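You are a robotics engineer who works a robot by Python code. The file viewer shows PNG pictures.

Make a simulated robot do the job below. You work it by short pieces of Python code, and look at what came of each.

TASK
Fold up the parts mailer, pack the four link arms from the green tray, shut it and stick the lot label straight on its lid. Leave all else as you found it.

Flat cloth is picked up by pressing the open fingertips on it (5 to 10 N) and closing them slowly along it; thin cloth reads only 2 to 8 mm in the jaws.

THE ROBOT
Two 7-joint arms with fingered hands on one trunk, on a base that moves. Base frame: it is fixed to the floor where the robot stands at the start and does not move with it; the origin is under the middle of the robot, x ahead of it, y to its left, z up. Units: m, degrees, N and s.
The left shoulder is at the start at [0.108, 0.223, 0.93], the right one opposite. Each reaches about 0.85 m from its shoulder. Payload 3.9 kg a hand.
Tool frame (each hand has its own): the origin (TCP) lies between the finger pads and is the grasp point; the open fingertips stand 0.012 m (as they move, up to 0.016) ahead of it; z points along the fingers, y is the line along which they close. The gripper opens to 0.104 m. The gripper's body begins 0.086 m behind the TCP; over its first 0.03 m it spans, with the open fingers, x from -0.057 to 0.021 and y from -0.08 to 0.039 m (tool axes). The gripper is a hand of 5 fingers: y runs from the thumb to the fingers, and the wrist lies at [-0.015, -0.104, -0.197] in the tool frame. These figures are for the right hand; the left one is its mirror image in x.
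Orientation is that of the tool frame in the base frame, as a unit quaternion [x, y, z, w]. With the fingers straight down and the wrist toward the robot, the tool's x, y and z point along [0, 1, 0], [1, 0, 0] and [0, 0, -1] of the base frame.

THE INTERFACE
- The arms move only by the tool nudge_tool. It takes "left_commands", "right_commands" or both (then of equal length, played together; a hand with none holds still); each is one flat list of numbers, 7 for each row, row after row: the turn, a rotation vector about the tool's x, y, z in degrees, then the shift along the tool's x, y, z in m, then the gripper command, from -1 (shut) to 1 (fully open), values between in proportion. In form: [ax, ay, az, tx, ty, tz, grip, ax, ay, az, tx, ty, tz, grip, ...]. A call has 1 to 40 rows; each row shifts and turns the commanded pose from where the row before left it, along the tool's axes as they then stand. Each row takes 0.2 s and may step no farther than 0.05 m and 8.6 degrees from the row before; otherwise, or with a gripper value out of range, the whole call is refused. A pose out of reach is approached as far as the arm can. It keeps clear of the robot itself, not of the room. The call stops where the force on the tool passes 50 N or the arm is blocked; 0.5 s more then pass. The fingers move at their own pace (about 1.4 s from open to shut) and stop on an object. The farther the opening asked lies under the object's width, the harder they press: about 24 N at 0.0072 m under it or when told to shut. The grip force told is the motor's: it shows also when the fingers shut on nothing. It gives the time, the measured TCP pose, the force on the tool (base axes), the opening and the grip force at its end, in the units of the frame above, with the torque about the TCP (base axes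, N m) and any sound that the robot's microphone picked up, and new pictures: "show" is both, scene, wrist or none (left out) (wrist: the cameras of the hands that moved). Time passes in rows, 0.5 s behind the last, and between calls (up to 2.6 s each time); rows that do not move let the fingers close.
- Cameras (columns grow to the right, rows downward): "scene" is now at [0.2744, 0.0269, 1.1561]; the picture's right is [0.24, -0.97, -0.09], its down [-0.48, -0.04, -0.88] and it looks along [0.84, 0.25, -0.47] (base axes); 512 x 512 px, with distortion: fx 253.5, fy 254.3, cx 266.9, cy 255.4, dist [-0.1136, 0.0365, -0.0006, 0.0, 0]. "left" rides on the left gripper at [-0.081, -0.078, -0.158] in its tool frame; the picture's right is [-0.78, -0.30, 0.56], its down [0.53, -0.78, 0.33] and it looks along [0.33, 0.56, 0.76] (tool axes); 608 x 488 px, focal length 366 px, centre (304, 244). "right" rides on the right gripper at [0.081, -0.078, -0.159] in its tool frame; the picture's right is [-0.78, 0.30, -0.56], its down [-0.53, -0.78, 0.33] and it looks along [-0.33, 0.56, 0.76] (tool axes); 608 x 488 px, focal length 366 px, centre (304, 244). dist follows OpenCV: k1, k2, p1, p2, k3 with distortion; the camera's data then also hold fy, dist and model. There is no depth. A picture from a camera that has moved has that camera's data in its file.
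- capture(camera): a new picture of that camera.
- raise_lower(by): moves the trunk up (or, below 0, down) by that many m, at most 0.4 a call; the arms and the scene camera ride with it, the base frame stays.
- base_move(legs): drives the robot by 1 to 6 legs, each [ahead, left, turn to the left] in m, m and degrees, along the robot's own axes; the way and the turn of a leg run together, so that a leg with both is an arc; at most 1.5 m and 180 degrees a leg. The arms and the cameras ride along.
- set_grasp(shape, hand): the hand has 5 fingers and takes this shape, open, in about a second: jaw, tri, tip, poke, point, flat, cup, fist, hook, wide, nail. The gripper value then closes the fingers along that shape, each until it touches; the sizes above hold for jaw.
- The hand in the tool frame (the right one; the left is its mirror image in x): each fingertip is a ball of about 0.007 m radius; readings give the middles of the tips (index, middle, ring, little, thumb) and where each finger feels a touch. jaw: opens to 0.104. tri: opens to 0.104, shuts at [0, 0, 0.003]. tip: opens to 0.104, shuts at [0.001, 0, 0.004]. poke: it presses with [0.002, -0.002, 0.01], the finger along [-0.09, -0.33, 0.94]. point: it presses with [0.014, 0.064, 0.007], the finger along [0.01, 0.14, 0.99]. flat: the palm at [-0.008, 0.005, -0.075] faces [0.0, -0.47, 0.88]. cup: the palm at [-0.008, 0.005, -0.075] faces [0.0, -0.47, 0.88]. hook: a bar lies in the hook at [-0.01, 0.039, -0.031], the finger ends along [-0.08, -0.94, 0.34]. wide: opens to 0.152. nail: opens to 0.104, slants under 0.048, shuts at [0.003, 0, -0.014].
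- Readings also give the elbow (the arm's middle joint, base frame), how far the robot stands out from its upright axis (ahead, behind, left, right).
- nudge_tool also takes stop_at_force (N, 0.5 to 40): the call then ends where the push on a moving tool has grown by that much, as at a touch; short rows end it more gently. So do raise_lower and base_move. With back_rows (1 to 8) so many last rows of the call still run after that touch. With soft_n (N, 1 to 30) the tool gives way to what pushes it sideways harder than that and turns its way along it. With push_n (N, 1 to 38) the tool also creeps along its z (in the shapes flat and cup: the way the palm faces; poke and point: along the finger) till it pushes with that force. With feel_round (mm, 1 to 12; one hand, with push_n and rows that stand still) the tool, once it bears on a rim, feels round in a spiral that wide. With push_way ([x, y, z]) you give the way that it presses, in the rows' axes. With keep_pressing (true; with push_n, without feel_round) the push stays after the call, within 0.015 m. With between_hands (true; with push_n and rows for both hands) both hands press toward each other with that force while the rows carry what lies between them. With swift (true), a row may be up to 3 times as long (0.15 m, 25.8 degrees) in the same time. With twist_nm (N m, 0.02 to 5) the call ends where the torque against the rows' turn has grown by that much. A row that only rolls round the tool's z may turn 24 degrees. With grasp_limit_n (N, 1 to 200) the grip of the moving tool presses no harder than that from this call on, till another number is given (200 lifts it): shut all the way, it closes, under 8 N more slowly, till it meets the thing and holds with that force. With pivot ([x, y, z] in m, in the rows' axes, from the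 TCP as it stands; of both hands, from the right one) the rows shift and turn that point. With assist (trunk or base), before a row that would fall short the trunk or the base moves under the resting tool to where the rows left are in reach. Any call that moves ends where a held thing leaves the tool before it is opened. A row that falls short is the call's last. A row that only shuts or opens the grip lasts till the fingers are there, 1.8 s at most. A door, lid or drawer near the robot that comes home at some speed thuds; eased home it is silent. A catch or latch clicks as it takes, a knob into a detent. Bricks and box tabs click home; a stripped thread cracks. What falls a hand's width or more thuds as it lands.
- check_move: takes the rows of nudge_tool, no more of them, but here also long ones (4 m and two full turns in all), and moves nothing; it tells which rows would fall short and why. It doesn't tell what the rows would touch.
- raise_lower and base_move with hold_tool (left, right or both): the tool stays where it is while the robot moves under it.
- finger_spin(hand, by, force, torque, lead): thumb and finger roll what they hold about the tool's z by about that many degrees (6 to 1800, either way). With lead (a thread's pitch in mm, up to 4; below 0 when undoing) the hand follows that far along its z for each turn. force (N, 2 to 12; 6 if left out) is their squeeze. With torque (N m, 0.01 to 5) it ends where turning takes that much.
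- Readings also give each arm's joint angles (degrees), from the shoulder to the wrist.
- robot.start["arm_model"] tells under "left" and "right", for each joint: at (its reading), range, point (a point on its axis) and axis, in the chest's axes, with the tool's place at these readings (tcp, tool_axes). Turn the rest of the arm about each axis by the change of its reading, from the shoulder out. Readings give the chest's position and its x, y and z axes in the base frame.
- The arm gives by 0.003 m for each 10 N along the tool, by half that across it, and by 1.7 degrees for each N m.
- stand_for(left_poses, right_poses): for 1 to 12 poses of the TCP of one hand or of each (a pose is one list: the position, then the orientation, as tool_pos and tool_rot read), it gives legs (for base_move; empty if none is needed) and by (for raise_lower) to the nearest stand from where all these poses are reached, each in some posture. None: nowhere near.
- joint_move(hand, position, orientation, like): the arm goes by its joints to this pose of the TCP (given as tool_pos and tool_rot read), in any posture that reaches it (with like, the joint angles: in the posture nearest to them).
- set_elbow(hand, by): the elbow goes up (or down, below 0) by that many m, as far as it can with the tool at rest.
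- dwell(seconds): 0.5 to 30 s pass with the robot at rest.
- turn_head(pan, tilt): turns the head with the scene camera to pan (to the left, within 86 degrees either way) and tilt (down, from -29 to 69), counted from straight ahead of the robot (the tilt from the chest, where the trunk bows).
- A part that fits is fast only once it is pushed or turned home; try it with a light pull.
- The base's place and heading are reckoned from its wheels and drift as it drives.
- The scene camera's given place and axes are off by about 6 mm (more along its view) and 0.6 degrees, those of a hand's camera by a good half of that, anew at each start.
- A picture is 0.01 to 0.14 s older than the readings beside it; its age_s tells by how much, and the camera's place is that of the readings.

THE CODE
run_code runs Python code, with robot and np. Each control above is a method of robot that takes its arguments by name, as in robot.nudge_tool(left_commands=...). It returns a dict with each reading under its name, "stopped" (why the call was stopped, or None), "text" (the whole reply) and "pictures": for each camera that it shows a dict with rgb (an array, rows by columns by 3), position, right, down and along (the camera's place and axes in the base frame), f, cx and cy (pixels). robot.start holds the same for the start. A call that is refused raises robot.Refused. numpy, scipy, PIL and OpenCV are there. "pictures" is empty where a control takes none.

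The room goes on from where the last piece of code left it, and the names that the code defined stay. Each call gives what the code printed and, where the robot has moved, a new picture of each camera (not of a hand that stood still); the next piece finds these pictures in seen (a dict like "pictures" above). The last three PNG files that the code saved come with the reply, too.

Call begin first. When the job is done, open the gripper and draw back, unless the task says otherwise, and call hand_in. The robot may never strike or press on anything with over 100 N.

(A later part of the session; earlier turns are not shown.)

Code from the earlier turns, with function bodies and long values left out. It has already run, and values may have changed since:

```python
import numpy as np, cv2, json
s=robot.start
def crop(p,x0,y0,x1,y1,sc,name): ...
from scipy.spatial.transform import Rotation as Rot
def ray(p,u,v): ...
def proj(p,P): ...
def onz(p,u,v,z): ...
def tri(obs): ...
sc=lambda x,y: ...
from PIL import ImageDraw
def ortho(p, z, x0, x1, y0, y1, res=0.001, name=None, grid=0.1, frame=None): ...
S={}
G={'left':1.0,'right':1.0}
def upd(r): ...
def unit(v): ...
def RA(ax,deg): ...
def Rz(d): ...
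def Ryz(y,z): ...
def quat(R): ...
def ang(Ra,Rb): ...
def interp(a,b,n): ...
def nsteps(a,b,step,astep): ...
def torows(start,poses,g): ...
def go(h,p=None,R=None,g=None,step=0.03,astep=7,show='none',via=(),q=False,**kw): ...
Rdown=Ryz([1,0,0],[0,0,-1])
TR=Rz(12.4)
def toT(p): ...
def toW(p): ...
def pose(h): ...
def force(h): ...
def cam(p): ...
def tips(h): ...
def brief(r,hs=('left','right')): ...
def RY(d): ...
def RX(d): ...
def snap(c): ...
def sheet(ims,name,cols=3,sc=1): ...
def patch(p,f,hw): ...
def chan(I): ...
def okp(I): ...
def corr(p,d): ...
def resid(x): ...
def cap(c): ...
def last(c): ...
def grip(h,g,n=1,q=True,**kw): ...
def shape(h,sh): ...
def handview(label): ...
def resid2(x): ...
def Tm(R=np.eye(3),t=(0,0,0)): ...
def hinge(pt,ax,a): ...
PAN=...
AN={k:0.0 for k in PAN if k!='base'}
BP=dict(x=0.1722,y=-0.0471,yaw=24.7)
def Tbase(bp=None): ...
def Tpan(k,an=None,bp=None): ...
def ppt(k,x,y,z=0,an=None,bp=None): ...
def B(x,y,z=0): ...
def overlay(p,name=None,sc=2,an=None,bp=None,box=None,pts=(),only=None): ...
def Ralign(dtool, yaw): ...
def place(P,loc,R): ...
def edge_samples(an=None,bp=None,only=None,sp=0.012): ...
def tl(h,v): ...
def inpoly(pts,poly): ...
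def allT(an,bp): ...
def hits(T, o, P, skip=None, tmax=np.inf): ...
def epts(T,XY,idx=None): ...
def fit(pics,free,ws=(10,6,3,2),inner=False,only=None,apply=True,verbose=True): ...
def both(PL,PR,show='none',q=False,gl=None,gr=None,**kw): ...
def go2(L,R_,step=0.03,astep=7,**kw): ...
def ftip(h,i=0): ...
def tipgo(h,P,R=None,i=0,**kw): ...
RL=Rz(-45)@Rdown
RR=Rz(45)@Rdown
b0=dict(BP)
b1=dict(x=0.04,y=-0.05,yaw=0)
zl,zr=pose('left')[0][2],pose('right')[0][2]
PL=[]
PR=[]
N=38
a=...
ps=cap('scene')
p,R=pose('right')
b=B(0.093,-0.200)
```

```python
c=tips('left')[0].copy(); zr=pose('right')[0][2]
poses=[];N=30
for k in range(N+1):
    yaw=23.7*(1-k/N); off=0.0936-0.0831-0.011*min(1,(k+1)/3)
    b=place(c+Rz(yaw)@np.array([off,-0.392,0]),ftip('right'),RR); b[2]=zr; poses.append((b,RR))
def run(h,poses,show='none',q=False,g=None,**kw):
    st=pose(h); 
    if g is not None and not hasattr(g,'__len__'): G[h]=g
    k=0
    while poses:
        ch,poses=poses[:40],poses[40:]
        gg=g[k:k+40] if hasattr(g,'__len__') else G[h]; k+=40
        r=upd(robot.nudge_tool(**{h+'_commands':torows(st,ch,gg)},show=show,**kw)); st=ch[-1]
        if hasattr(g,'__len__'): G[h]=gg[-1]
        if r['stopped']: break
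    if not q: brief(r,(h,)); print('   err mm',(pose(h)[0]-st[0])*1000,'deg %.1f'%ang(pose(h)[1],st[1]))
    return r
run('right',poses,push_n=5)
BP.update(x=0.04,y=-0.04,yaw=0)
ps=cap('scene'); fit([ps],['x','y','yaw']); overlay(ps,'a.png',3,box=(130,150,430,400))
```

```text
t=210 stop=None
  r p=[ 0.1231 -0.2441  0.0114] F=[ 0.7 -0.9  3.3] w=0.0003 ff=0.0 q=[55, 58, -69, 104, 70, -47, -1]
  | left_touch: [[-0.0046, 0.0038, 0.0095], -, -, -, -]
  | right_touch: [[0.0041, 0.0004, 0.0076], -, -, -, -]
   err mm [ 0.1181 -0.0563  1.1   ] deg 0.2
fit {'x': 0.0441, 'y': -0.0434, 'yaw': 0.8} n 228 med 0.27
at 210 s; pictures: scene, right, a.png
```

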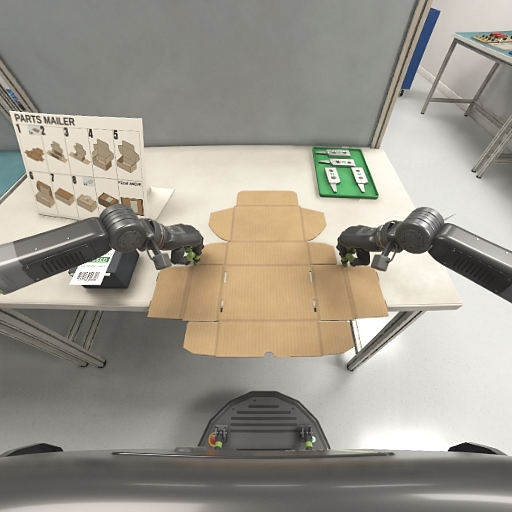

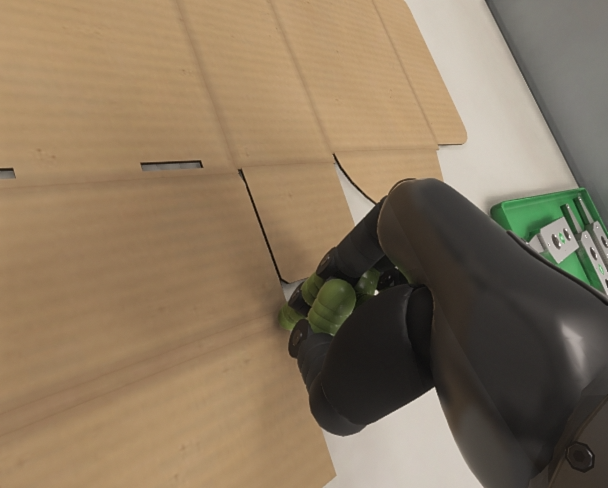

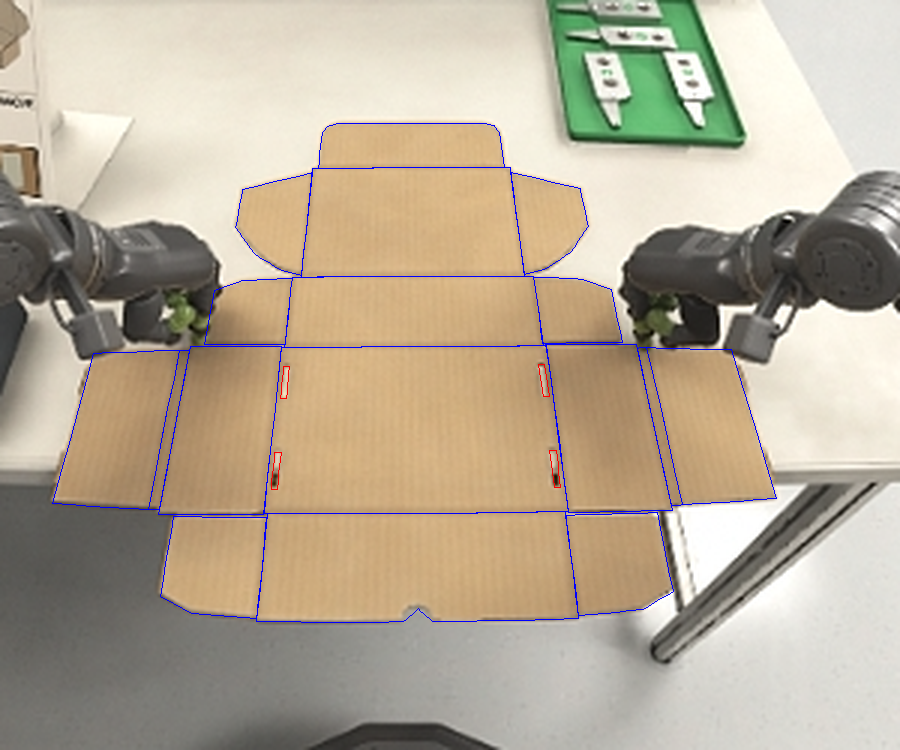

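```python
pl,pr=pose('left')[0],pose('right')[0]
go2((pl+[0.004,0.002,0.03],None),(pr+[0.004,0,0.03],None),q=True)
go2((pl+[0.0,0.0,0.13],None),(pr+[-0.03,-0.05,0.15],None),q=True)
AM=s['arm_model']
def chestT():
    return Tm(TR.T@np.array(S['chest axes']).T,toT(S['chest position']))
def fk(h,q,C=None):
    m=AM[h]; T=(chestT() if C is None else C).copy(); pts=[];axs=[]
    for i in range(7):
        pts.append(T[:3,:3]@m['point'][i]+T[:3,3]); axs.append(T[:3,:3]@unit(m['axis'][i]))
        T=T@hinge(m['point'][i],m['axis'][i],q[i]-m['at'][i])
    E=T@Tm(np.array(m['tool_axes']).T,m['tcp'])
    return E[:3,3],E[:3,:3],np.array(pts),np.array(axs)
for h in('left','right'):
    p,R,pts,_=fk(h,S[h+'_joint angles']); print(p-pose(h)[0],ang(R,pose(h)[1]),pts[[1,3,5]],toT(S[h+'_elbow']))
def ik(h,p,R,q0=None,C=None,it=60):
    q=np.array(S[h+'_joint angles'] if q0 is None else q0,float); lo,hi=np.array(AM[h]['range']).T; mid=(lo+hi)/2
    for k in range(it):
        a,A,pts,axs=fk(h,q,C); e=np.concatenate([p-a,0.3*Rot.from_matrix(R@A.T).as_rotvec()])
        J=np.concatenate([np.cross(axs,a-pts),0.3*axs],1).T
        Jp=J.T@np.linalg.inv(J@J.T+1e-4*np.eye(6)); z=-((q-mid)/((hi-lo)/2))**5*0.15
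        dq=Jp@e+(np.eye(7)-Jp@J)@z*(k<it-8); dq*=min(1,0.3/np.abs(dq).max())
        q=np.clip(q+np.degrees(dq),lo,hi)
    a,A,pts,_=fk(h,q,C)
    return q,np.linalg.norm(p-a),ang(A,R),pts
def chk(h,*ws):
    st=pose(h); r=robot.check_move(**{h+'_commands':torows(st,[(np.array(a,float),b) for a,b in ws],G[h])}); print(r['text'].split('\n')[0][:600]); return r
for back in(0,0.1):
  C=chestT();C[0,3]-=back
  for yaw in(35,60):
    R=Rz(yaw)@RY(-12)@Rdown
    for P in([-0.10,-0.1,-0.02],[-0.02,-0.1,0.07]):
        q,e,a,pts=ik('right',place(P,[-.011,.102,-.016],R),R,C=C); print(back,yaw,P,q.round(),round(e,3),round(a,1),pts[3],pts[5])
```

```text
[-0.0011 -0.0001  0.0016] 0.2508382534173408 [[-0.3318  0.1894  0.3504]
 [-0.1458  0.4576  0.3166]
 [ 0.0568  0.2332  0.3375]] [-0.1452  0.4601  0.314 ]
[-0.0006 -0.0001  0.0015] 0.2182697452170532 [[-0.3284 -0.2567  0.3498]
 [-0.2103 -0.56    0.3071]
 [ 0.0282 -0.3806  0.36  ]] [-0.2094 -0.5587  0.307 ]
0 35 [-0.1, -0.1, -0.02] [ -2.  61. -77. 143. -36. -54.  66.] 0.0 0.0 [-0.3317 -0.5351  0.176 ] [-0.294  -0.2408  0.1144]
0 35 [-0.02, -0.1, 0.07] [ 21.  65. -71. 144.  -2. -62.  57.] 0.081 10.2 [-0.2672 -0.5454  0.2062] [-0.186  -0.2565  0.1644]
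0 60 [-0.1, -0.1, -0.02] [  9.  75. -71. 138.   1. -21.  35.] 0.0 0.0 [-0.3046 -0.5675  0.2469] [-0.2164 -0.3096  0.1144]
0 60 [-0.02, -0.1, 0.07] [ 32.  77. -67. 141.  46. -30.  12.] 0.0 0.0 [-0.2716 -0.5714  0.2755] [-0.1364 -0.3096  0.2044]
0.1 35 [-0.1, -0.1, -0.02] [ 12.  58. -69. 136. -11. -49.  56.] 0.0 0.0 [-0.3841 -0.5254  0.1666] [-0.2941 -0.2408  0.1144]
0.1 35 [-0.02, -0.1, 0.07] [ 36.  59. -66. 139.  19. -56.  49.] 0.0 0.0 [-0.3146 -0.5267  0.2017] [-0.2141 -0.2408  0.2044]
0.1 60 [-0.1, -0.1, -0.02] [ 25.  68. -69. 126.  42. -23.   5.] 0.0 0.0 [-0.3618 -0.5522  0.2232] [-0.2164 -0.3096  0.1144]
0.1 60 [-0.02, -0.1, 0.07] [ 43.  66. -65. 124.  69. -35.  -7.] 0.0 0.0 [-0.3199 -0.5476  0.2434] [-0.1364 -0.3096  0.2044]
at 213 s; pictures: scene, right, left
```

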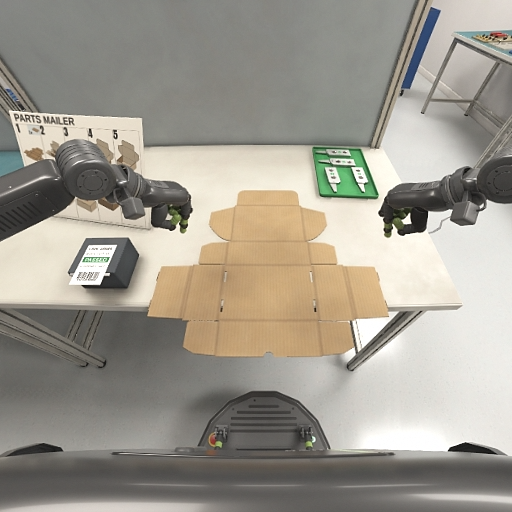

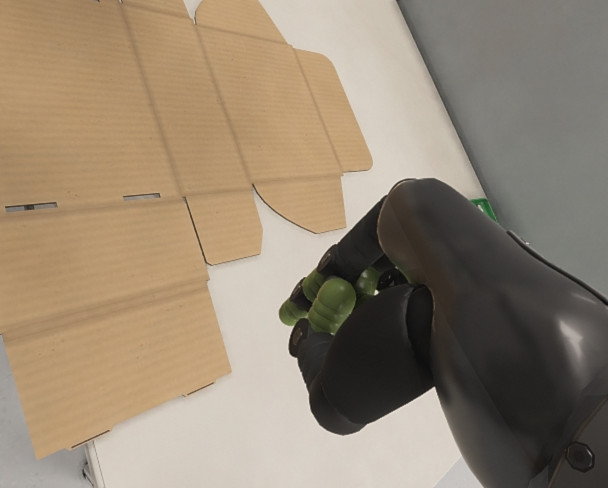

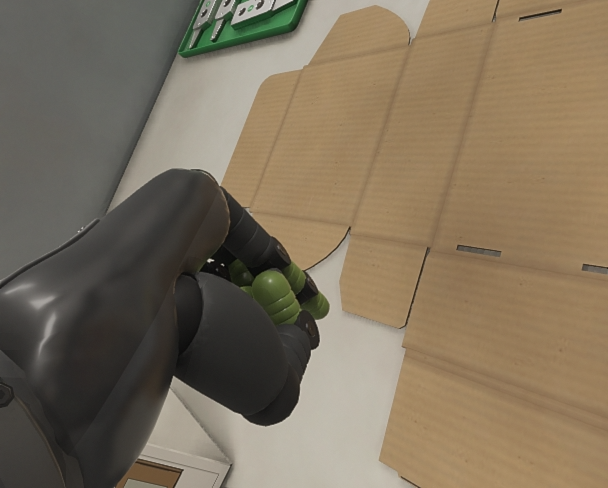

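```python
r=upd(robot.base_move(legs=[[-0.09,0,0]])); brief(r)
ps=cap('scene'); old=dict(BP); fit([ps],['x','y','yaw']); print(old)
shape('left','jaw'); shape('right','flat'); print(S['right_fingertips'])
RH=Rz(-85)@Rdown
P=B(0.035,0.0)
go('left',[P[0],P[1],0.04],RH,via=[([P[0],P[1]+0.03,0.14],RH)])
go('left',[P[0],P[1],0.0],RH,step=0.002,stop_at_force=2)
r=grip('left',1,6,q=False,push_n=12,keep_pressing=True)
RF=Rz(50)@RY(-14)@Rdown
tipgo('right',[-0.16,-0.13,0.10],RF,i=1)
print(tips('right'))
```

```text
t=214 stop=None
  l p=[0.0293 0.1499 0.1382] F=[ 1.1 -0.2 -0.5] w=0.0000 ff=0.1 q=[79, 58, -78, 111, 80, -58, 8]
  r p=[ 0.0024 -0.2959  0.1613] F=[-0.1 -0.1 -0.7] w=0.0003 ff=0.1 q=[66, 71, -58, 114, 88, -63, -5]
fit {'x': 0.0443, 'y': -0.0434, 'yaw': 0.4} n 234 med 0.24
{'x': np.float64(0.044112778313841625), 'y': np.float64(-0.04335098098190773), 'yaw': np.float64(0.7660012832524166)}
[[0.0109, 0.0959, -0.0236], [-0.0107, 0.1034, -0.0157], [-0.0314, 0.0933, -0.0187], [-0.0546, 0.0664, -0.028], [0.0433, 0.0543, -0.0461]]
t=220 stop=None
  l p=[ 0.0787 -0.045   0.0406] F=[-0.8  0.2  0.5] w=0.1015 ff=0.1 q=[73, 19, -79, 71, 96, -59, -42]
   err mm [-0.6316 -1.898   0.6   ] deg 0.4
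t=223 stop=stopped in row 16 (left hand): the force on the tool changed by as much as was asked; the commanded pose now lies on the row's line, as far along as the tool got
  l p=[ 0.078  -0.0403  0.0143] F=[1.2 0.8 0.9] w=0.1010 ff=0.1 q=[70, 19, -79, 70, 95, -57, -44]
  | left_touch: [-, [0.0089, 0.0625, 0.0114], -, -, -]
  | stopped in row 16 (left hand): the force on the tool changed by as much as was asked; the commanded pose now lies on the row's line, as far along as the tool got
   err mm [-1.3256  2.8621 14.3   ] deg 0.4
t=225 stop=None
  l p=[ 0.0791 -0.043   0.0133] F=[-1.6  4.2 12.1] w=0.0956 ff=0.1 q=[69, 19, -79, 70, 95, -56, -45]
  | left_mean force: [-1.36, 2.78, 9.61]
  | left_still pressing with: 12
  | left_touch: [-, [0.0077, 0.0615, 0.012], -, -, [0.0001, -0.0604, 0.0087]]
  | right_mean force: [0.18, 0.1, 0.16]
t=228 stop=None
  r p=[-0.1364 -0.2379  0.0987] F=[ 0.9 -0.6  0.4] w=0.0958 ff=0.1 q=[48, 88, -65, 144, 64, -36, 15]
  | left_still pressing with: 12
  | left_touch: [-, [0.0085, 0.0617, 0.012], -, -, [-0.003, -0.0613, 0.008]]
  | right hand out of reach, approached as far as the arm can: row 7 (row 7: joint 4 at its end (1 is at the shoulder); short by 0.028 m and 1.0 degrees)
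   err mm [ 95.6227 -39.9735  43.0946] deg 6.2
[[-0.0837 -0.1618  0.1369]
 [-0.0594 -0.1695  0.1328]
 [-0.0501 -0.1895  0.1366]
 [-0.0494 -0.2238  0.1458]
 [-0.1337 -0.1732  0.1526]]
at 228 s; pictures: scene, right, left
```

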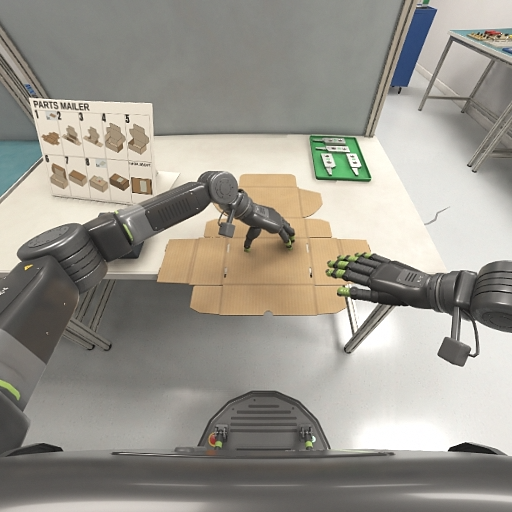

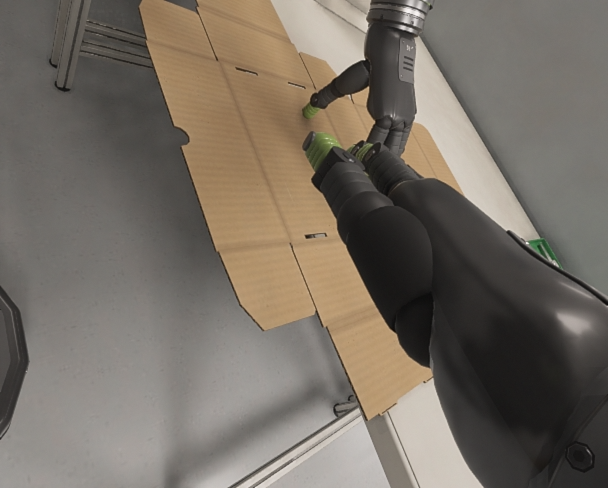

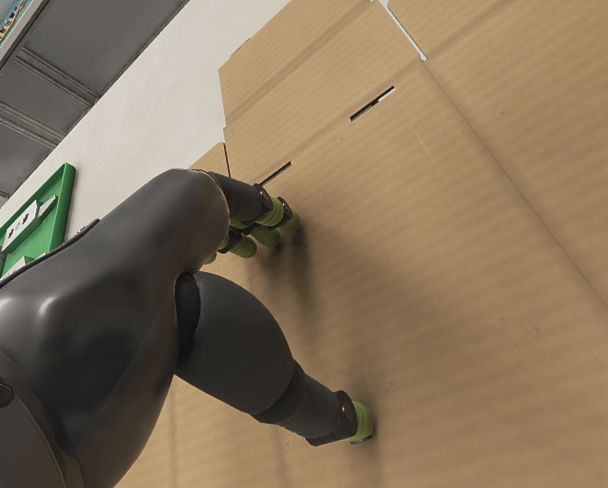

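```python
from scipy.optimize import brentq
MCP=np.array([[8,27,-76],[-11,30,-76],[-28,23,-78],[-45,12,-83],[14,-22,-90]])/1000
def chain(b,t,L,bulge,cp):
    d=t-b; D=np.linalg.norm(d); u=d/D; v=np.array(bulge,float); v=unit(v-u*(v@u)); L=np.array(L)/1000
    if D>=L.sum()*0.999: L=L*D/L.sum(); a=0
    def pts(a):
        th=np.array([0,a,a*(1+cp)]); return np.cumsum(np.stack([L*np.cos(th),-L*np.sin(th)],1),0)
    if D<L.sum()*0.999:
        try: a=brentq(lambda a:np.linalg.norm(pts(a)[-1])-D,0,1.9)
        except: a=1.9
    P=pts(a); ph=np.arctan2(P[-1,1],P[-1,0]); c,s_=np.cos(-ph),np.sin(-ph); P=P@np.array([[c,s_],[-s_,c]])
    return [b]+[b+u*x+v*y for x,y in P[:2]]+[t]
def handspheres(h,ft=None):
    ft=np.array(S[h+'_fingertips'] if ft is None else ft,float).copy()
    if h=='left': ft[:,0]*=-1
    C=[];Rr_=[];Nm=[]
    def capsule(a,b,r0,r1,nm):
        a=np.array(a,float);b=np.array(b,float);n=max(2,int(np.linalg.norm(b-a)/(0.6*min(r0,r1)))+1)
        for t in np.linspace(0,1,n): C.append(a+(b-a)*t);Rr_.append(r0+(r1-r0)*t);Nm.append(nm)
    for i,nm in enumerate(['ind','mid','ring','lit']):
        J=chain(MCP[i],ft[i],[46,27,17] if i<3 else [44,25,16],[0,1,-0.6] if ft[i][1]>0.0 or ft[i][2]>-0.03 else [0,0.6,1],0.8)
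        capsule(J[0],J[1],.010,.0095,nm+'1');capsule(J[1],J[2],.009,.008,nm+'2');capsule(J[2],J[3],.0075,.007,nm+'3')
        capsule([-0.015+(MCP[i][0]+0.018)*0.6,-0.045,-0.117],MCP[i],.017,.012,'palm')
    J=chain(MCP[4],ft[4],[44,36,21],[0.2,-1,0.3],1.2)
    capsule(J[0],J[1],.016,.013,'th1');capsule(J[1],J[2],.010,.009,'th2');capsule(J[2],J[3],.008,.007,'th3')
    capsule([-.015,-.072,-.152],[-.015,-.09,-.178],.034,.036,'flange');capsule([-.035,-.104,-.197],[.005,-.104,-.197],.045,.045,'wrist')
    capsule([.084,-.084,-.167],[.085,-.086,-.169],.026,.026,'cam');capsule([.08,-.086,-.17],[0,-.085,-.17],.009,.009,'cam')
    C=np.array(C)
    if h=='left': C[:,0]*=-1
    return C,np.array(Rr_),np.array(Nm)
def polydist(X,pl):
    pl=np.array(pl); d=np.full(len(X),9.)
    for i in range(len(pl)):
        a,b=pl[i],pl[(i+1)%len(pl)]; t=np.clip(((X[:,:2]-a)@(b-a))/((b-a)@(b-a)),0,1); d=np.minimum(d,np.linalg.norm(X[:,:2]-a-t[:,None]*(b-a),axis=1))
    d[inpoly(X[:,:2],pl)]=0
    return np.hypot(d,X[:,2]+0.001)-0.001
def boxdist(W,lo,hi):
    q=np.maximum(np.array(lo)-W,W-np.array(hi)); return np.linalg.norm(np.maximum(q,0),axis=1)+np.minimum(q.max(1),0)
OBST={'table':([0,-0.53,-0.04],[0.74,0.9,0]),'disp':([0.02,0.31,0],[0.18,0.46,0.09]),'card':([0.24,0.29,0],[0.46,0.76,0.3]),'tray':([0.4,-0.42,0],[0.72,-0.2,0.03]),'wall':([0.74,-0.53,0],[0.8,0.9,0.6])}
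def clear(h,p,R,ft=None,an=None,bp=None,lim=0.01,hs=None):
    C,r,Nm=hs or handspheres(h,ft); W=p+C@R.T; T=allT(an or AN,bp or BP); out={}
    for k in PAN:
        Ti=np.linalg.inv(T[k]); d=polydist(W@Ti[:3,:3].T+Ti[:3,3],PAN[k][3])-r; j=d.argmin()
        if d[j]<lim: out[k]=(str(Nm[j]),int(round(d[j]*1000)))
    for k,(lo,hi) in OBST.items():
        d=boxdist(W,lo,hi)-r; j=d.argmin()
        if d[j]<lim: out[k]=(str(Nm[j]),int(round(d[j]*1000)))
    return out
def handhand(PL,PR,fl=None,fr=None):
    a,ra,na=handspheres('left',fl);b,rb,nb=handspheres('right',fr); a=PL[0]+a@PL[1].T;b=PR[0]+b@PR[1].T
    d=np.linalg.norm(a[:,None]-b[None],axis=2)-ra[:,None]-rb[None]; i,j=np.unravel_index(d.argmin(),d.shape); return str(na[i]),str(nb[j]),int(d[i,j]*1000)
def drawhands(p,name,sc=2,box=None):
    I=overlay(p,None,sc,box=box); d=ImageDraw.Draw(I); o=np.array(box[:2]) if box else np.zeros(2)
    for h in('left','right'):
        if h==p['cam']: continue
        C,r,_=handspheres(h); a,R=pose(h); W=a+C@R.T; uv=(proj(p,W)+.5-o)*sc; rr=r/((W-p['position'])@p['along'])*p['f']*sc
        for (u,v),x in zip(uv,rr):
            if x>0: d.ellipse([u-x,v-x,u+x,v+x],outline=(255,0,255))
    I.save(name)
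drawhands(cap('scene'),'a.png',3,(150,130,512,390)); drawhands(cap('right'),'b.png',2,(200,0,608,250))
def plan(h,ws,ft=None,lim=0.01,step=0.02,an=None):
    cur=pose(h); q=None; hs=handspheres(h,ft)
    for w in ws:
        worst={};me=0
        for p,R in interp(cur,w,nsteps(cur,w,step,10)):
            q,e,a,pts=ik(h,p,R,q,it=20); me=max(me,e)
            for k,v in clear(h,p,R,lim=lim,hs=hs,an=an).items():
                if k not in worst or v[1]<worst[k][1]: worst[k]=v
        o='left' if h=='right' else 'right'
        print(w[0].round(3),q.round().astype(int),'e%.3f'%me,worst,handhand(*((w,pose(o),ft,None) if h=='left' else (pose(o),w,None,ft)))); cur=w
def W(h,P,R,i=0): return (place(P,ftip(h,i),R),R)
RF=Rz(55)@RY(-12)@Rdown
ws=[W('right',P,RF,1) for P in([-0.07,-0.28,0.10],[-0.13,-0.28,0.02],[-0.15,-0.24,-0.03],[-0.14,-0.1,-0.035],[-0.105,-0.1,-0.03],[-0.105,-0.1,-0.015])]
plan('right',ws)
```

```text
[-0.137 -0.355  0.059] [ 54 101 -83 124 131 -26 -69] e0.000 {} ('ind1', 'mid3', 221)
[-0.197 -0.355 -0.021] [  75  101 -121  123  142  -18  -95] e0.000 {} ('ind2', 'mid3', 257)
[-0.217 -0.315 -0.071] [  91   97 -147  126  157   -6 -115] e0.018 {} ('ind3', 'mid3', 255)
[-0.207 -0.175 -0.076] [  61   66 -125  131  152   28 -100] e0.030 {} ('ind3', 'lit3', 197)
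[-0.172 -0.175 -0.071] [  72   63 -131  128  154   26  -95] e0.000 {'F': ('lit2', -4), 'eFR': ('lit2', -8)} ('ind3', 'ring3', 162)
[-0.172 -0.175 -0.056] [  77   63 -135  131  156   26  -95] e0.000 {'F': ('ring2', -9), 'eFR': ('lit3', -5)} ('ind3', 'ring3', 160)
at 231 s; pictures: a.png, b.png
```

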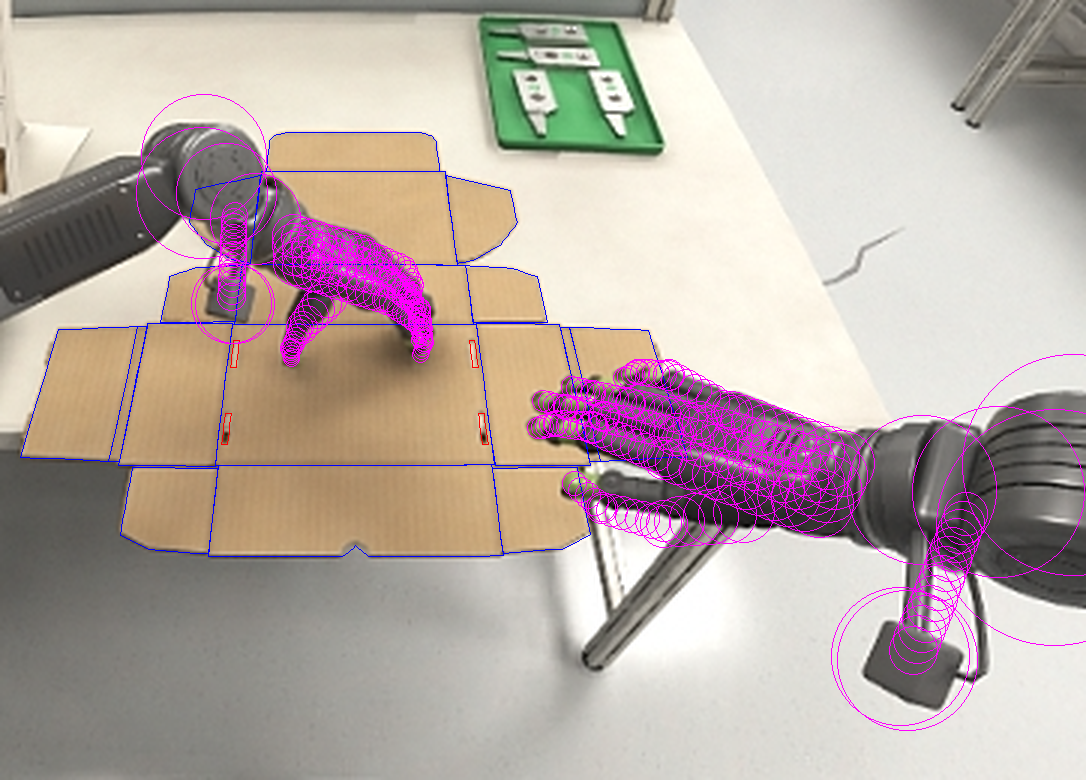

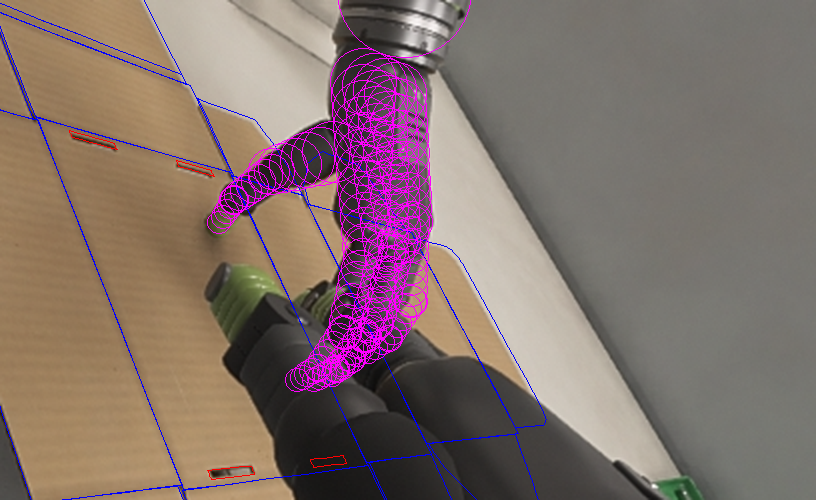

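```python
def ik(h,p,R,q0=None,C=None,it=60):
    q=np.array(S[h+'_joint angles'] if q0 is None else q0,float); lo,hi=np.array(AM[h]['range']).T; mid=(lo+hi)/2
    for k in range(it):
        a,A,pts,axs=fk(h,q,C); e=np.concatenate([p-a,0.3*Rot.from_matrix(R@A.T).as_rotvec()])
        if np.linalg.norm(e)<2e-4: break
        J=np.concatenate([np.cross(axs,a-pts),0.3*axs],1).T
        w=np.ones(7)
        for _ in range(2):
            Jw=J*w; dq=w*(Jw.T@np.linalg.solve(Jw@Jw.T+1e-4*np.eye(6),e))
            w=np.where(((q>hi-1)&(dq>0))|((q<lo+1)&(dq<0)),0.0,w)
        dq*=min(1,0.3/(np.abs(dq).max()+1e-9)); q=np.clip(q+np.degrees(dq),lo,hi)
    a,A,pts,_=fk(h,q,C)
    return q,np.linalg.norm(p-a),ang(A,R),pts
for yaw,pit in((40,-25),(50,-28)):
    RF=Rz(yaw)@RY(pit)@Rdown
    ws=[W('right',P,RF,1) for P in([-0.07,-0.28,0.10],[-0.13,-0.28,0.02],[-0.14,-0.24,-0.025],[-0.135,-0.08,-0.025],[-0.10,-0.08,-0.025],[-0.10,-0.08,-0.01],[-0.06,-0.08,0.06])]
    plan('right',ws); chk('right',*ws)
```

```text
[-0.145 -0.328  0.038] [  78  103 -122  130   30    7   27] e0.000 {} ('ind1', 'mid3', 221)
[-0.205 -0.328 -0.042] [  81   97 -147  123   65   25  -18] e0.000 {} ('ind2', 'mid3', 257)
[-0.215 -0.288 -0.087] [  67   78 -147  120   89   43  -40] e0.000 {} ('ind3', 'mid3', 246)
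[-0.21  -0.128 -0.087] [  55   49 -136  128  125   62  -71] e0.000 {} ('ind3', 'ring3', 196)
[-0.175 -0.128 -0.087] [  59   49 -134  125  129   58  -69] e0.000 {'F': ('lit2', 0), 'eFR': ('lit2', 5)} ('ind3', 'ring3', 162)
[-0.175 -0.128 -0.072] [  61   50 -134  128  130   58  -71] e0.000 {'F': ('lit3', -7), 'eFR': ('lit2', 5)} ('ind3', 'ring3', 159)
[-0.135 -0.128 -0.002] [  75   55 -133  137  144   52  -77] e0.000 {'F': ('mid3', -6)} ('ind1', 'ring3', 113)
every row is in reach
[-0.133 -0.337  0.033] [ 103  104 -141  120  164  -23 -110] e0.000 {} ('ind1', 'mid3', 221)
[-0.193 -0.337 -0.047] [  99  109 -147  120  164  -24 -121] e0.032 {} ('ind2', 'mid3', 257)
[-0.203 -0.297 -0.092] [  95  104 -147  124  164  -16 -121] e0.068 {} ('ind3', 'mid3', 246)
[-0.198 -0.137 -0.092] [  50   58 -125  122  111   41  -66] e0.080 {} ('ind3', 'ring3', 193)
[-0.163 -0.137 -0.092] [  54   57 -124  120  113   37  -63] e0.000 {'F': ('lit1', -4), 'eFR': ('lit1', -3)} ('ind3', 'ring3', 158)
[-0.163 -0.137 -0.077] [  56   59 -124  122  116   37  -65] e0.000 {'F': ('lit2', -9), 'eFR': ('lit2', -2)} ('ind3', 'ring3', 156)
[-0.123 -0.137 -0.007] [  70   63 -124  130  133   30  -74] e0.000 {'F': ('mid3', -6)} ('ind1', 'ring3', 109)
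every row is in reach
at 233 s; pictures: scene
```

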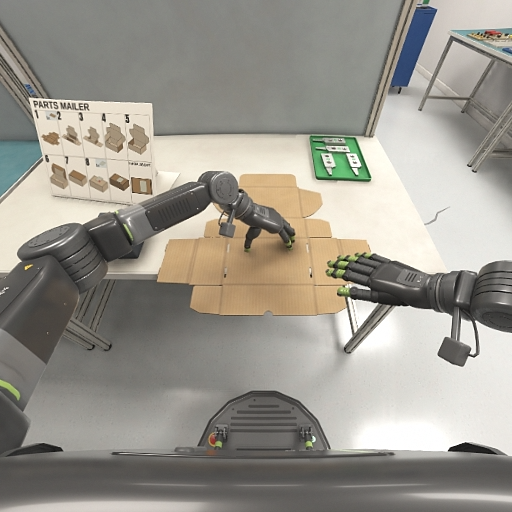

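```python
def A_(**kw):
    a=dict(AN);a.update(kw);return a
def path(h,ws,step=0.03,astep=7):
    cur=pose(h);out=[]
    for w in ws: out+=interp(cur,w,nsteps(cur,w,step,astep));cur=w
    return out
RF=Rz(35)@RY(-25)@Rdown
ws=[W('right',P,RF,1) for P in([-0.07,-0.28,0.10],[-0.13,-0.28,0.02],[-0.14,-0.24,-0.025],[-0.135,-0.08,-0.028],[-0.10,-0.08,-0.028])]
r=run('right',path('right',ws,0.025))
r=grip('right',1,4,q=False)
def Fp(th,r=0.064,y=-0.04): return ppt('F',-0.077-r,y,-0.0095,an=A_(F=th))
r=run('right',[W('right',Fp(t),RF,1) for t in np.arange(-10,46,5)])
r=grip('right',1,4,q=False)
pa=cap('scene')
r=run('right',[W('right',Fp(t),RF,1) for t in np.arange(40,-16,-5)])
pb=cap('scene');pr_=cap('right')
AN['F']=20; fit([pb,pr_],['F'],only=['F','eFL','eFR'])
sheet([overlay(pa,None,3,box=(150,180,400,380)),overlay(pb,None,3,box=(150,180,400,380))],'a.png',2)
```

```text
t=242 stop=None
  r p=[-0.1788 -0.1201 -0.0929] F=[-0.3  0.7  0.1] w=0.0958 ff=0.2 q=[-37, 10, -11, 125, 37, -30, -42]
  | left_still pressing with: 12
  | left_touch: [-, [0.0081, 0.0624, 0.0116], -, -, [-0.0032, -0.0622, 0.0077]]
   err mm [-0.0794  0.9408 -2.5685] deg 0.4
t=243 stop=None
  r p=[-0.178  -0.1194 -0.0931] F=[ 0.5 -0.2  0.4] w=0.0958 ff=0.1 q=[-37, 10, -11, 125, 38, -30, -42]
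  | left_mean force: [1.81, 0.1, 11.44]
  | left_still pressing with: 12
  | left_touch: [-, [0.0071, 0.0619, 0.0114], -, -, [-0.0027, -0.0611, 0.0082]]
  | right_mean force: [0.0, -0.13, 0.13]
t=246 stop=None
  r p=[-0.1659 -0.1256 -0.0218] F=[-5.2 -1.4 -2.5] w=0.0958 ff=0.1 q=[-34, 12, -10, 138, 28, -43, -27]
  | left_still pressing with: 12
  | left_touch: [-, [0.0076, 0.0613, 0.0121], -, -, [-0.0041, -0.0638, 0.0076]]
  | right_touch: [-, -, [-0.0359, 0.1002, -0.0286], -, -]
   err mm [-2.8857 -0.1602 -1.0058] deg 0.2
t=248 stop=None
  r p=[-0.1647 -0.1259 -0.0215] F=[-2.9  0.2 -3.4] w=0.0958 ff=0.1 q=[-34, 12, -10, 138, 28, -43, -27]
  | left_mean force: [3.27, -1.4, 12.94]
  | left_still pressing with: 12
  | left_touch: [-, [0.0055, 0.0614, 0.0106], -, -, [-0.0025, -0.0631, 0.008]]
  | right_mean force: [-3.2, -0.2, -3.35]
  | right_touch: [-, -, [-0.0362, 0.0989, -0.0291], -, -]
t=252 stop=None
  r p=[-0.1687 -0.124  -0.0831] F=[-0.6 -0.6  0.4] w=0.0958 ff=0.1 q=[-35, 16, -13, 126, 32, -29, -31]
  | left_still pressing with: 12
  | left_touch: [-, [0.0072, 0.0624, 0.0114], -, -, [-0.0018, -0.0623, 0.0078]]
   err mm [1.5516 2.0841 1.9239] deg 0.4
fit {'F': 6.7} n 51 med 0.3
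at 252 s; pictures: scene, right, a.png
```

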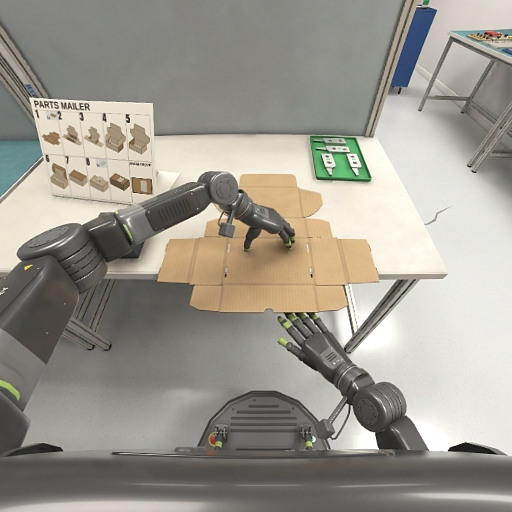

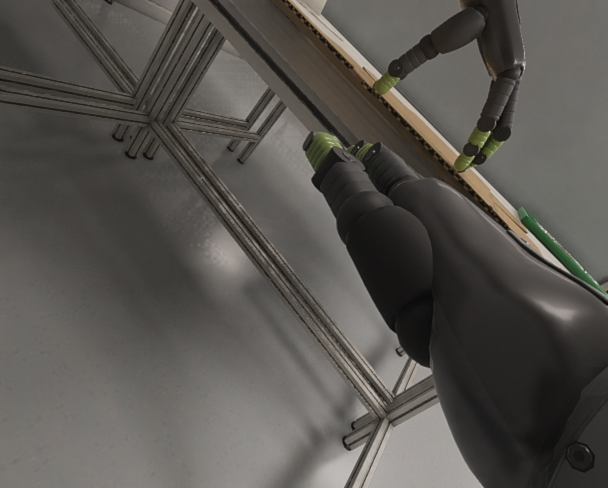

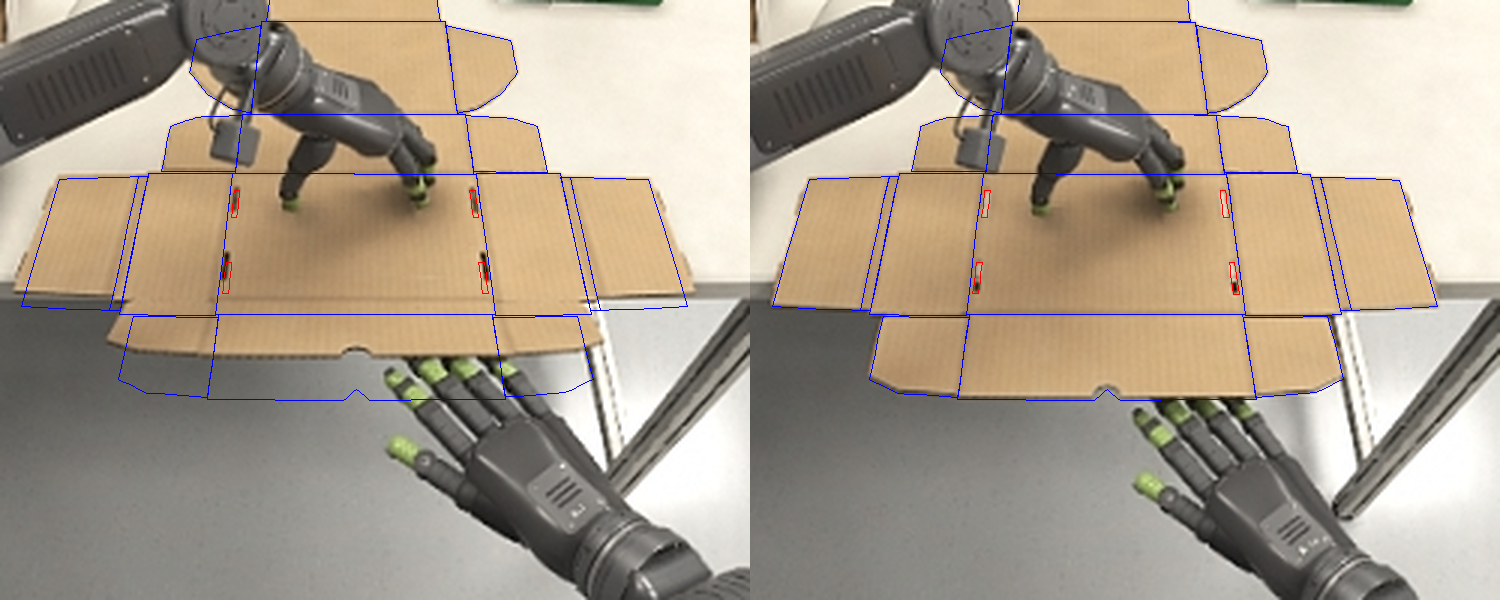

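```python
AN['F']=5
ws=[W('right',P,RF,1) for P in([-0.135,-0.08,-0.025],[-0.14,-0.24,-0.025],[-0.13,-0.29,0.02])]+[W('right',[-0.02,-0.30,0.12],Rz(65)@RY(-20)@Rdown,1)]
r=run('right',path('right',ws,0.025))
p,R=pose('left'); go('left',p+[0,0.08,0.13],via=[(p+[0,0,0.05],None)],q=True)
r=upd(robot.base_move(legs=[[0.12,0,0]])); brief(r); print(toT(S['chest position']),S['stands out'])
shape('left','cup')
ps=cap('scene'); fit([ps],['x','y','yaw','F']); overlay(ps,'a.png',3,box=(130,170,430,420))
```

```text
t=260 stop=None
  r p=[-0.0696 -0.3806  0.0643] F=[-0.9 -0.1 -0.6] w=0.0958 ff=0.0 q=[-16, 76, 5, 102, 130, -55, -77]
  | left_still pressing with: 12
  | left_touch: [-, [0.008, 0.0621, 0.0116], -, -, [-0.0026, -0.0593, 0.0093]]
   err mm [-0.4726 -1.1658 -0.9681] deg 0.4
t=264 stop=None
  l p=[0.1956 0.0408 0.1356] F=[ 0.4  1.3 -0.3] w=0.1014 ff=0.0 q=[78, 31, -73, 80, 102, -69, -42]
  r p=[ 0.0495 -0.3778  0.0651] F=[ 0.3  0.3 -0.6] w=0.0958 ff=0.0 q=[-16, 76, 5, 102, 130, -55, -77]
[-0.3448 -0.0331  0.3527] [0.58, 0.351, 0.45, 0.607]
fit {'x': 0.0451, 'y': -0.0423, 'yaw': 0.5, 'F': 6.6} n 235 med 0.26
at 265 s; pictures: scene, right, left, a.png
```

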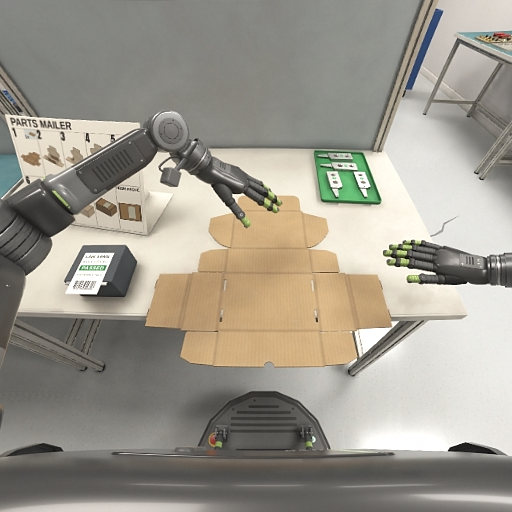

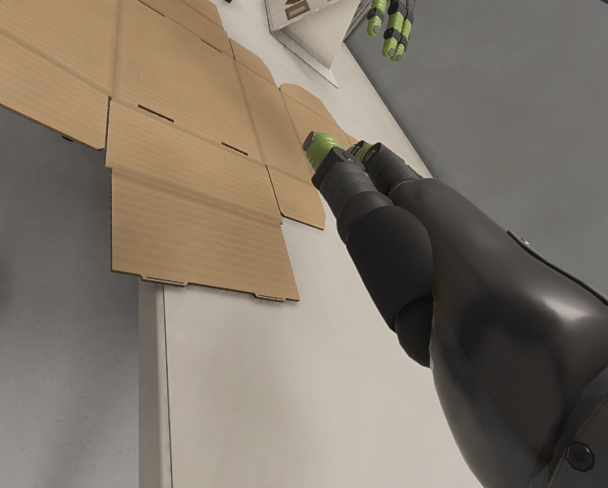

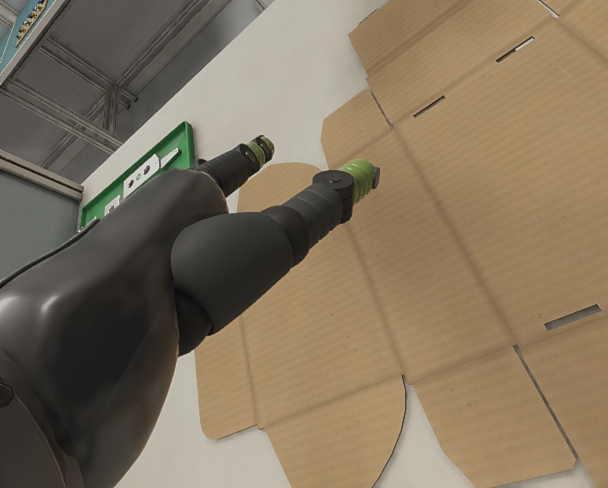

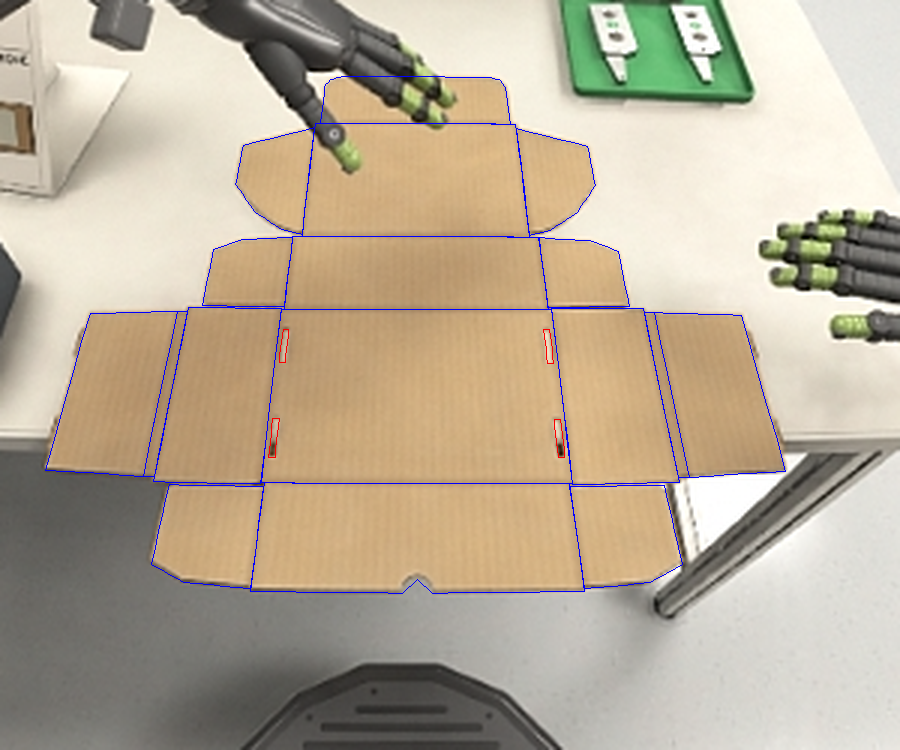

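```python
print(toT(S['right_elbow']))
r=upd(robot.set_elbow(hand='right',by=0.15)); brief(r,('right',)); print(toT(S['right_elbow']))
def tilted(a):
    bp=dict(BP); bp['pitch']=-a; bp['z']=BP['x']*np.sin(np.radians(a)); bp['x']=BP['x']*np.cos(np.radians(a)); return bp
RC=RY(-10)@Rz(-85)@Rdown
print(clear('left',*W('left',[-0.075,-0.05,-0.012],RC,1),bp=tilted(12),an=A_(F=0)))
plan('left',[W('left',[-0.075,-0.05,0.1],RC,1),W('left',[-0.075,-0.05,0.025],RC,1)])
for yaw in(70,80):
  RF=Rz(yaw)@RY(-20)@Rdown
  for P in([0.275,-0.25,0.014],[0.275,-0.18,0.014],[0.275,-0.17,0.014]):
    w=W('right',P,RF,1); q,e,a,pts=ik('right',*w); print(yaw,P,q.round(),round(e,3),pts[3],pts[5],clear('right',*w,bp=tilted(12),an=A_(B=-4,lid=-2),lim=0.012))
```

```text
[-0.3031 -0.5727  0.2707]
t=266 stop=None
  r p=[ 0.0499 -0.3779  0.0648] F=[ 0.3 -0.2  0.3] w=0.0958 ff=0.0 q=[-17, 88, -5, 102, 148, -46, -90]
  | right hand out of reach, approached as far as the arm can: row 1
[-0.2829 -0.5839  0.3322]
{'base': ('lit3', 7), 'F': ('mid3', -6)}
[-0.09   0.059  0.074] [ 68  59 -88 144  62 -51  -2] e0.018 {} ('ring3', 'ind3', 275)
[-0.09   0.059 -0.001] [ 59  59 -98 141  40 -45   3] e0.013 {'F': ('ind3', 6)} ('ring3', 'ind3', 287)
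70 [0.275, -0.25, 0.014] [ 46.  38. -34.  45. 108. -74. -90.] 0.0 [-0.1026 -0.4457  0.1693] [ 0.1904 -0.4942  0.109 ] {'table': ('th1', 4)}
70 [0.275, -0.18, 0.014] [ 42.  36. -36.  57. 105. -66. -81.] 0.0 [-0.1092 -0.4366  0.1532] [ 0.1903 -0.4242  0.109 ] {'dR': ('ind2', 1), 'table': ('th1', 4)}
70 [0.275, -0.17, 0.014] [ 42.  35. -37.  58. 104. -65. -80.] 0.0 [-0.1091 -0.4344  0.1514] [ 0.1903 -0.4142  0.109 ] {'eBR': ('th3', 12), 'dR': ('ind2', -3), 'table': ('th1', 4)}
80 [0.275, -0.25, 0.014] [  67.   24.  -38.    2.  102.  -90. -116.] 0.01 [-0.0186 -0.3748  0.2358] [ 0.2302 -0.4991  0.1155] {'table': ('th1', 4)}
80 [0.275, -0.18, 0.014] [ 54.  28. -38.  33. 105. -79. -97.] 0.0 [-0.0577 -0.3971  0.1814] [ 0.2341 -0.4352  0.109 ] {'dR': ('ind2', 2), 'table': ('th1', 4)}
80 [0.275, -0.17, 0.014] [ 53.  28. -38.  36. 105. -78. -95.] 0.0 [-0.0596 -0.3963  0.178 ] [ 0.2341 -0.4252  0.109 ] {'dR': ('ind2', -2), 'table': ('th1', 4)}
at 266 s; pictures: scene, left
```

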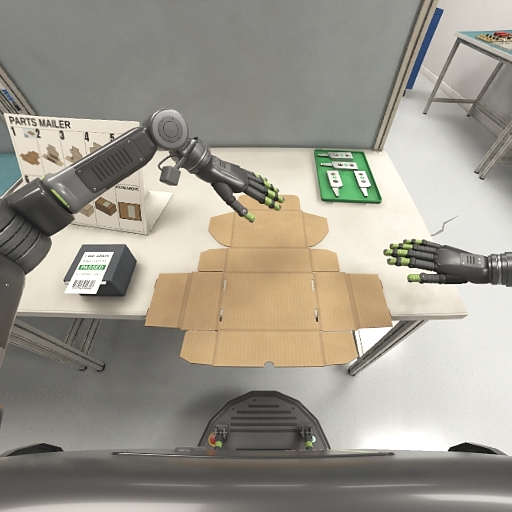

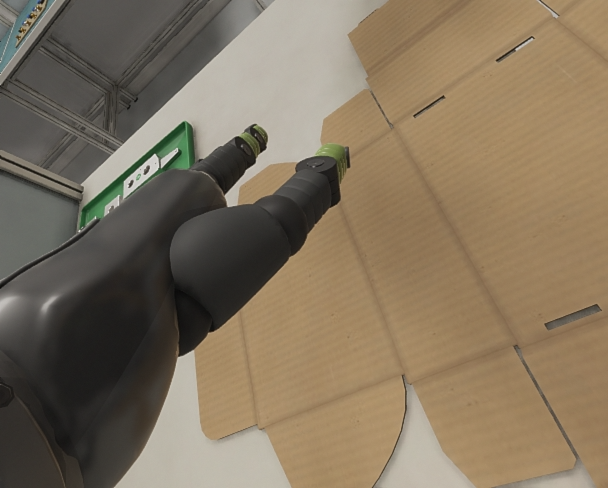

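```python
RF=Rz(70)@RY(-16)@Rdown
RC=RY(-7)@Rz(-92)@RY(-8)@Rdown
print(clear('left',*W('left',[-0.065,-0.05,-0.010],RC,1),bp=tilted(12),an=A_(F=0)))
ws=[W('right',[0.275,-0.27,0.10],RF,1),W('right',[0.275,-0.26,0.016],RF,1)]
plan('right',ws); chk('right',*ws)
run('right',path('right',ws[:1])); run('right',path('right',ws[1:],0.012)); print(tips('right'),toT(S['right_elbow']))
run('left',path('left',[W('left',[-0.065,-0.05,0.06],RC,1),W('left',[-0.065,-0.05,0.025],RC,1)],0.025))
tipgo('left',[-0.062,-0.05,-0.005],RC,i=1,step=0.004)
print(tips('left'))
```

```text
{'base': ('ring3', -2), 'F': ('mid3', -6), 'eFL': ('th1', 8), 'table': ('lit3', 5)}
[ 0.232 -0.357  0.052] [ 51  45 -34  57 105 -78 -76] e0.000 {} ('mid3', 'ind3', 200)
[ 0.232 -0.347 -0.032] [ 47  39 -35  47 104 -74 -87] e0.000 {'table': ('mid3', 9)} ('mid3', 'ind3', 228)
every row is in reach
t=268 stop=None
  r p=[ 0.2305 -0.3554  0.0518] F=[ 0.4 -0.1  0.4] w=0.0958 ff=0.0 q=[49, 45, -32, 58, 104, -79, -76]
   err mm [-1.3339  1.449  -0.0731] deg 0.2
t=271 stop=None
  r p=[ 0.2317 -0.3465 -0.0331] F=[ 0.3 -0.4 -0.4] w=0.0958 ff=0.1 q=[46, 39, -32, 48, 102, -75, -87]
   err mm [-0.1064  0.2917 -0.9731] deg 0.3
[[ 0.25   -0.2622  0.0176]
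 [ 0.2748 -0.2599  0.0155]
 [ 0.2926 -0.2755  0.0182]
 [ 0.3048 -0.3075  0.0238]
 [ 0.2087 -0.2939  0.0278]] [-0.1027 -0.4516  0.1757]
t=274 stop=None
  l p=[-0.068   0.0572 -0.0145] F=[0.3 0.3 0.8] w=0.0594 ff=0.1 q=[48, 60, -84, 131, 68, -38, -30]
   err mm [-1.7611  0.8083 -0.4082] deg 0.2
t=276 stop=None
  l p=[-0.0624  0.0559 -0.0425] F=[-0.3 -0.3  2. ] w=0.0593 ff=0.1 q=[46, 58, -85, 126, 68, -35, -34]
  | left_touch: [-, [0.0097, 0.1101, -0.0198], -, -, -]
   err mm [ 0.7845 -0.5133  1.5918] deg 0.3
[[-0.0899 -0.0378 -0.0023]
 [-0.0619 -0.0501  0.    ]
 [-0.0333 -0.04    0.0039]
 [-0.0065 -0.0162  0.0139]
 [-0.1229  0.0227 -0.0098]]
at 276 s; pictures: scene, right, left
```

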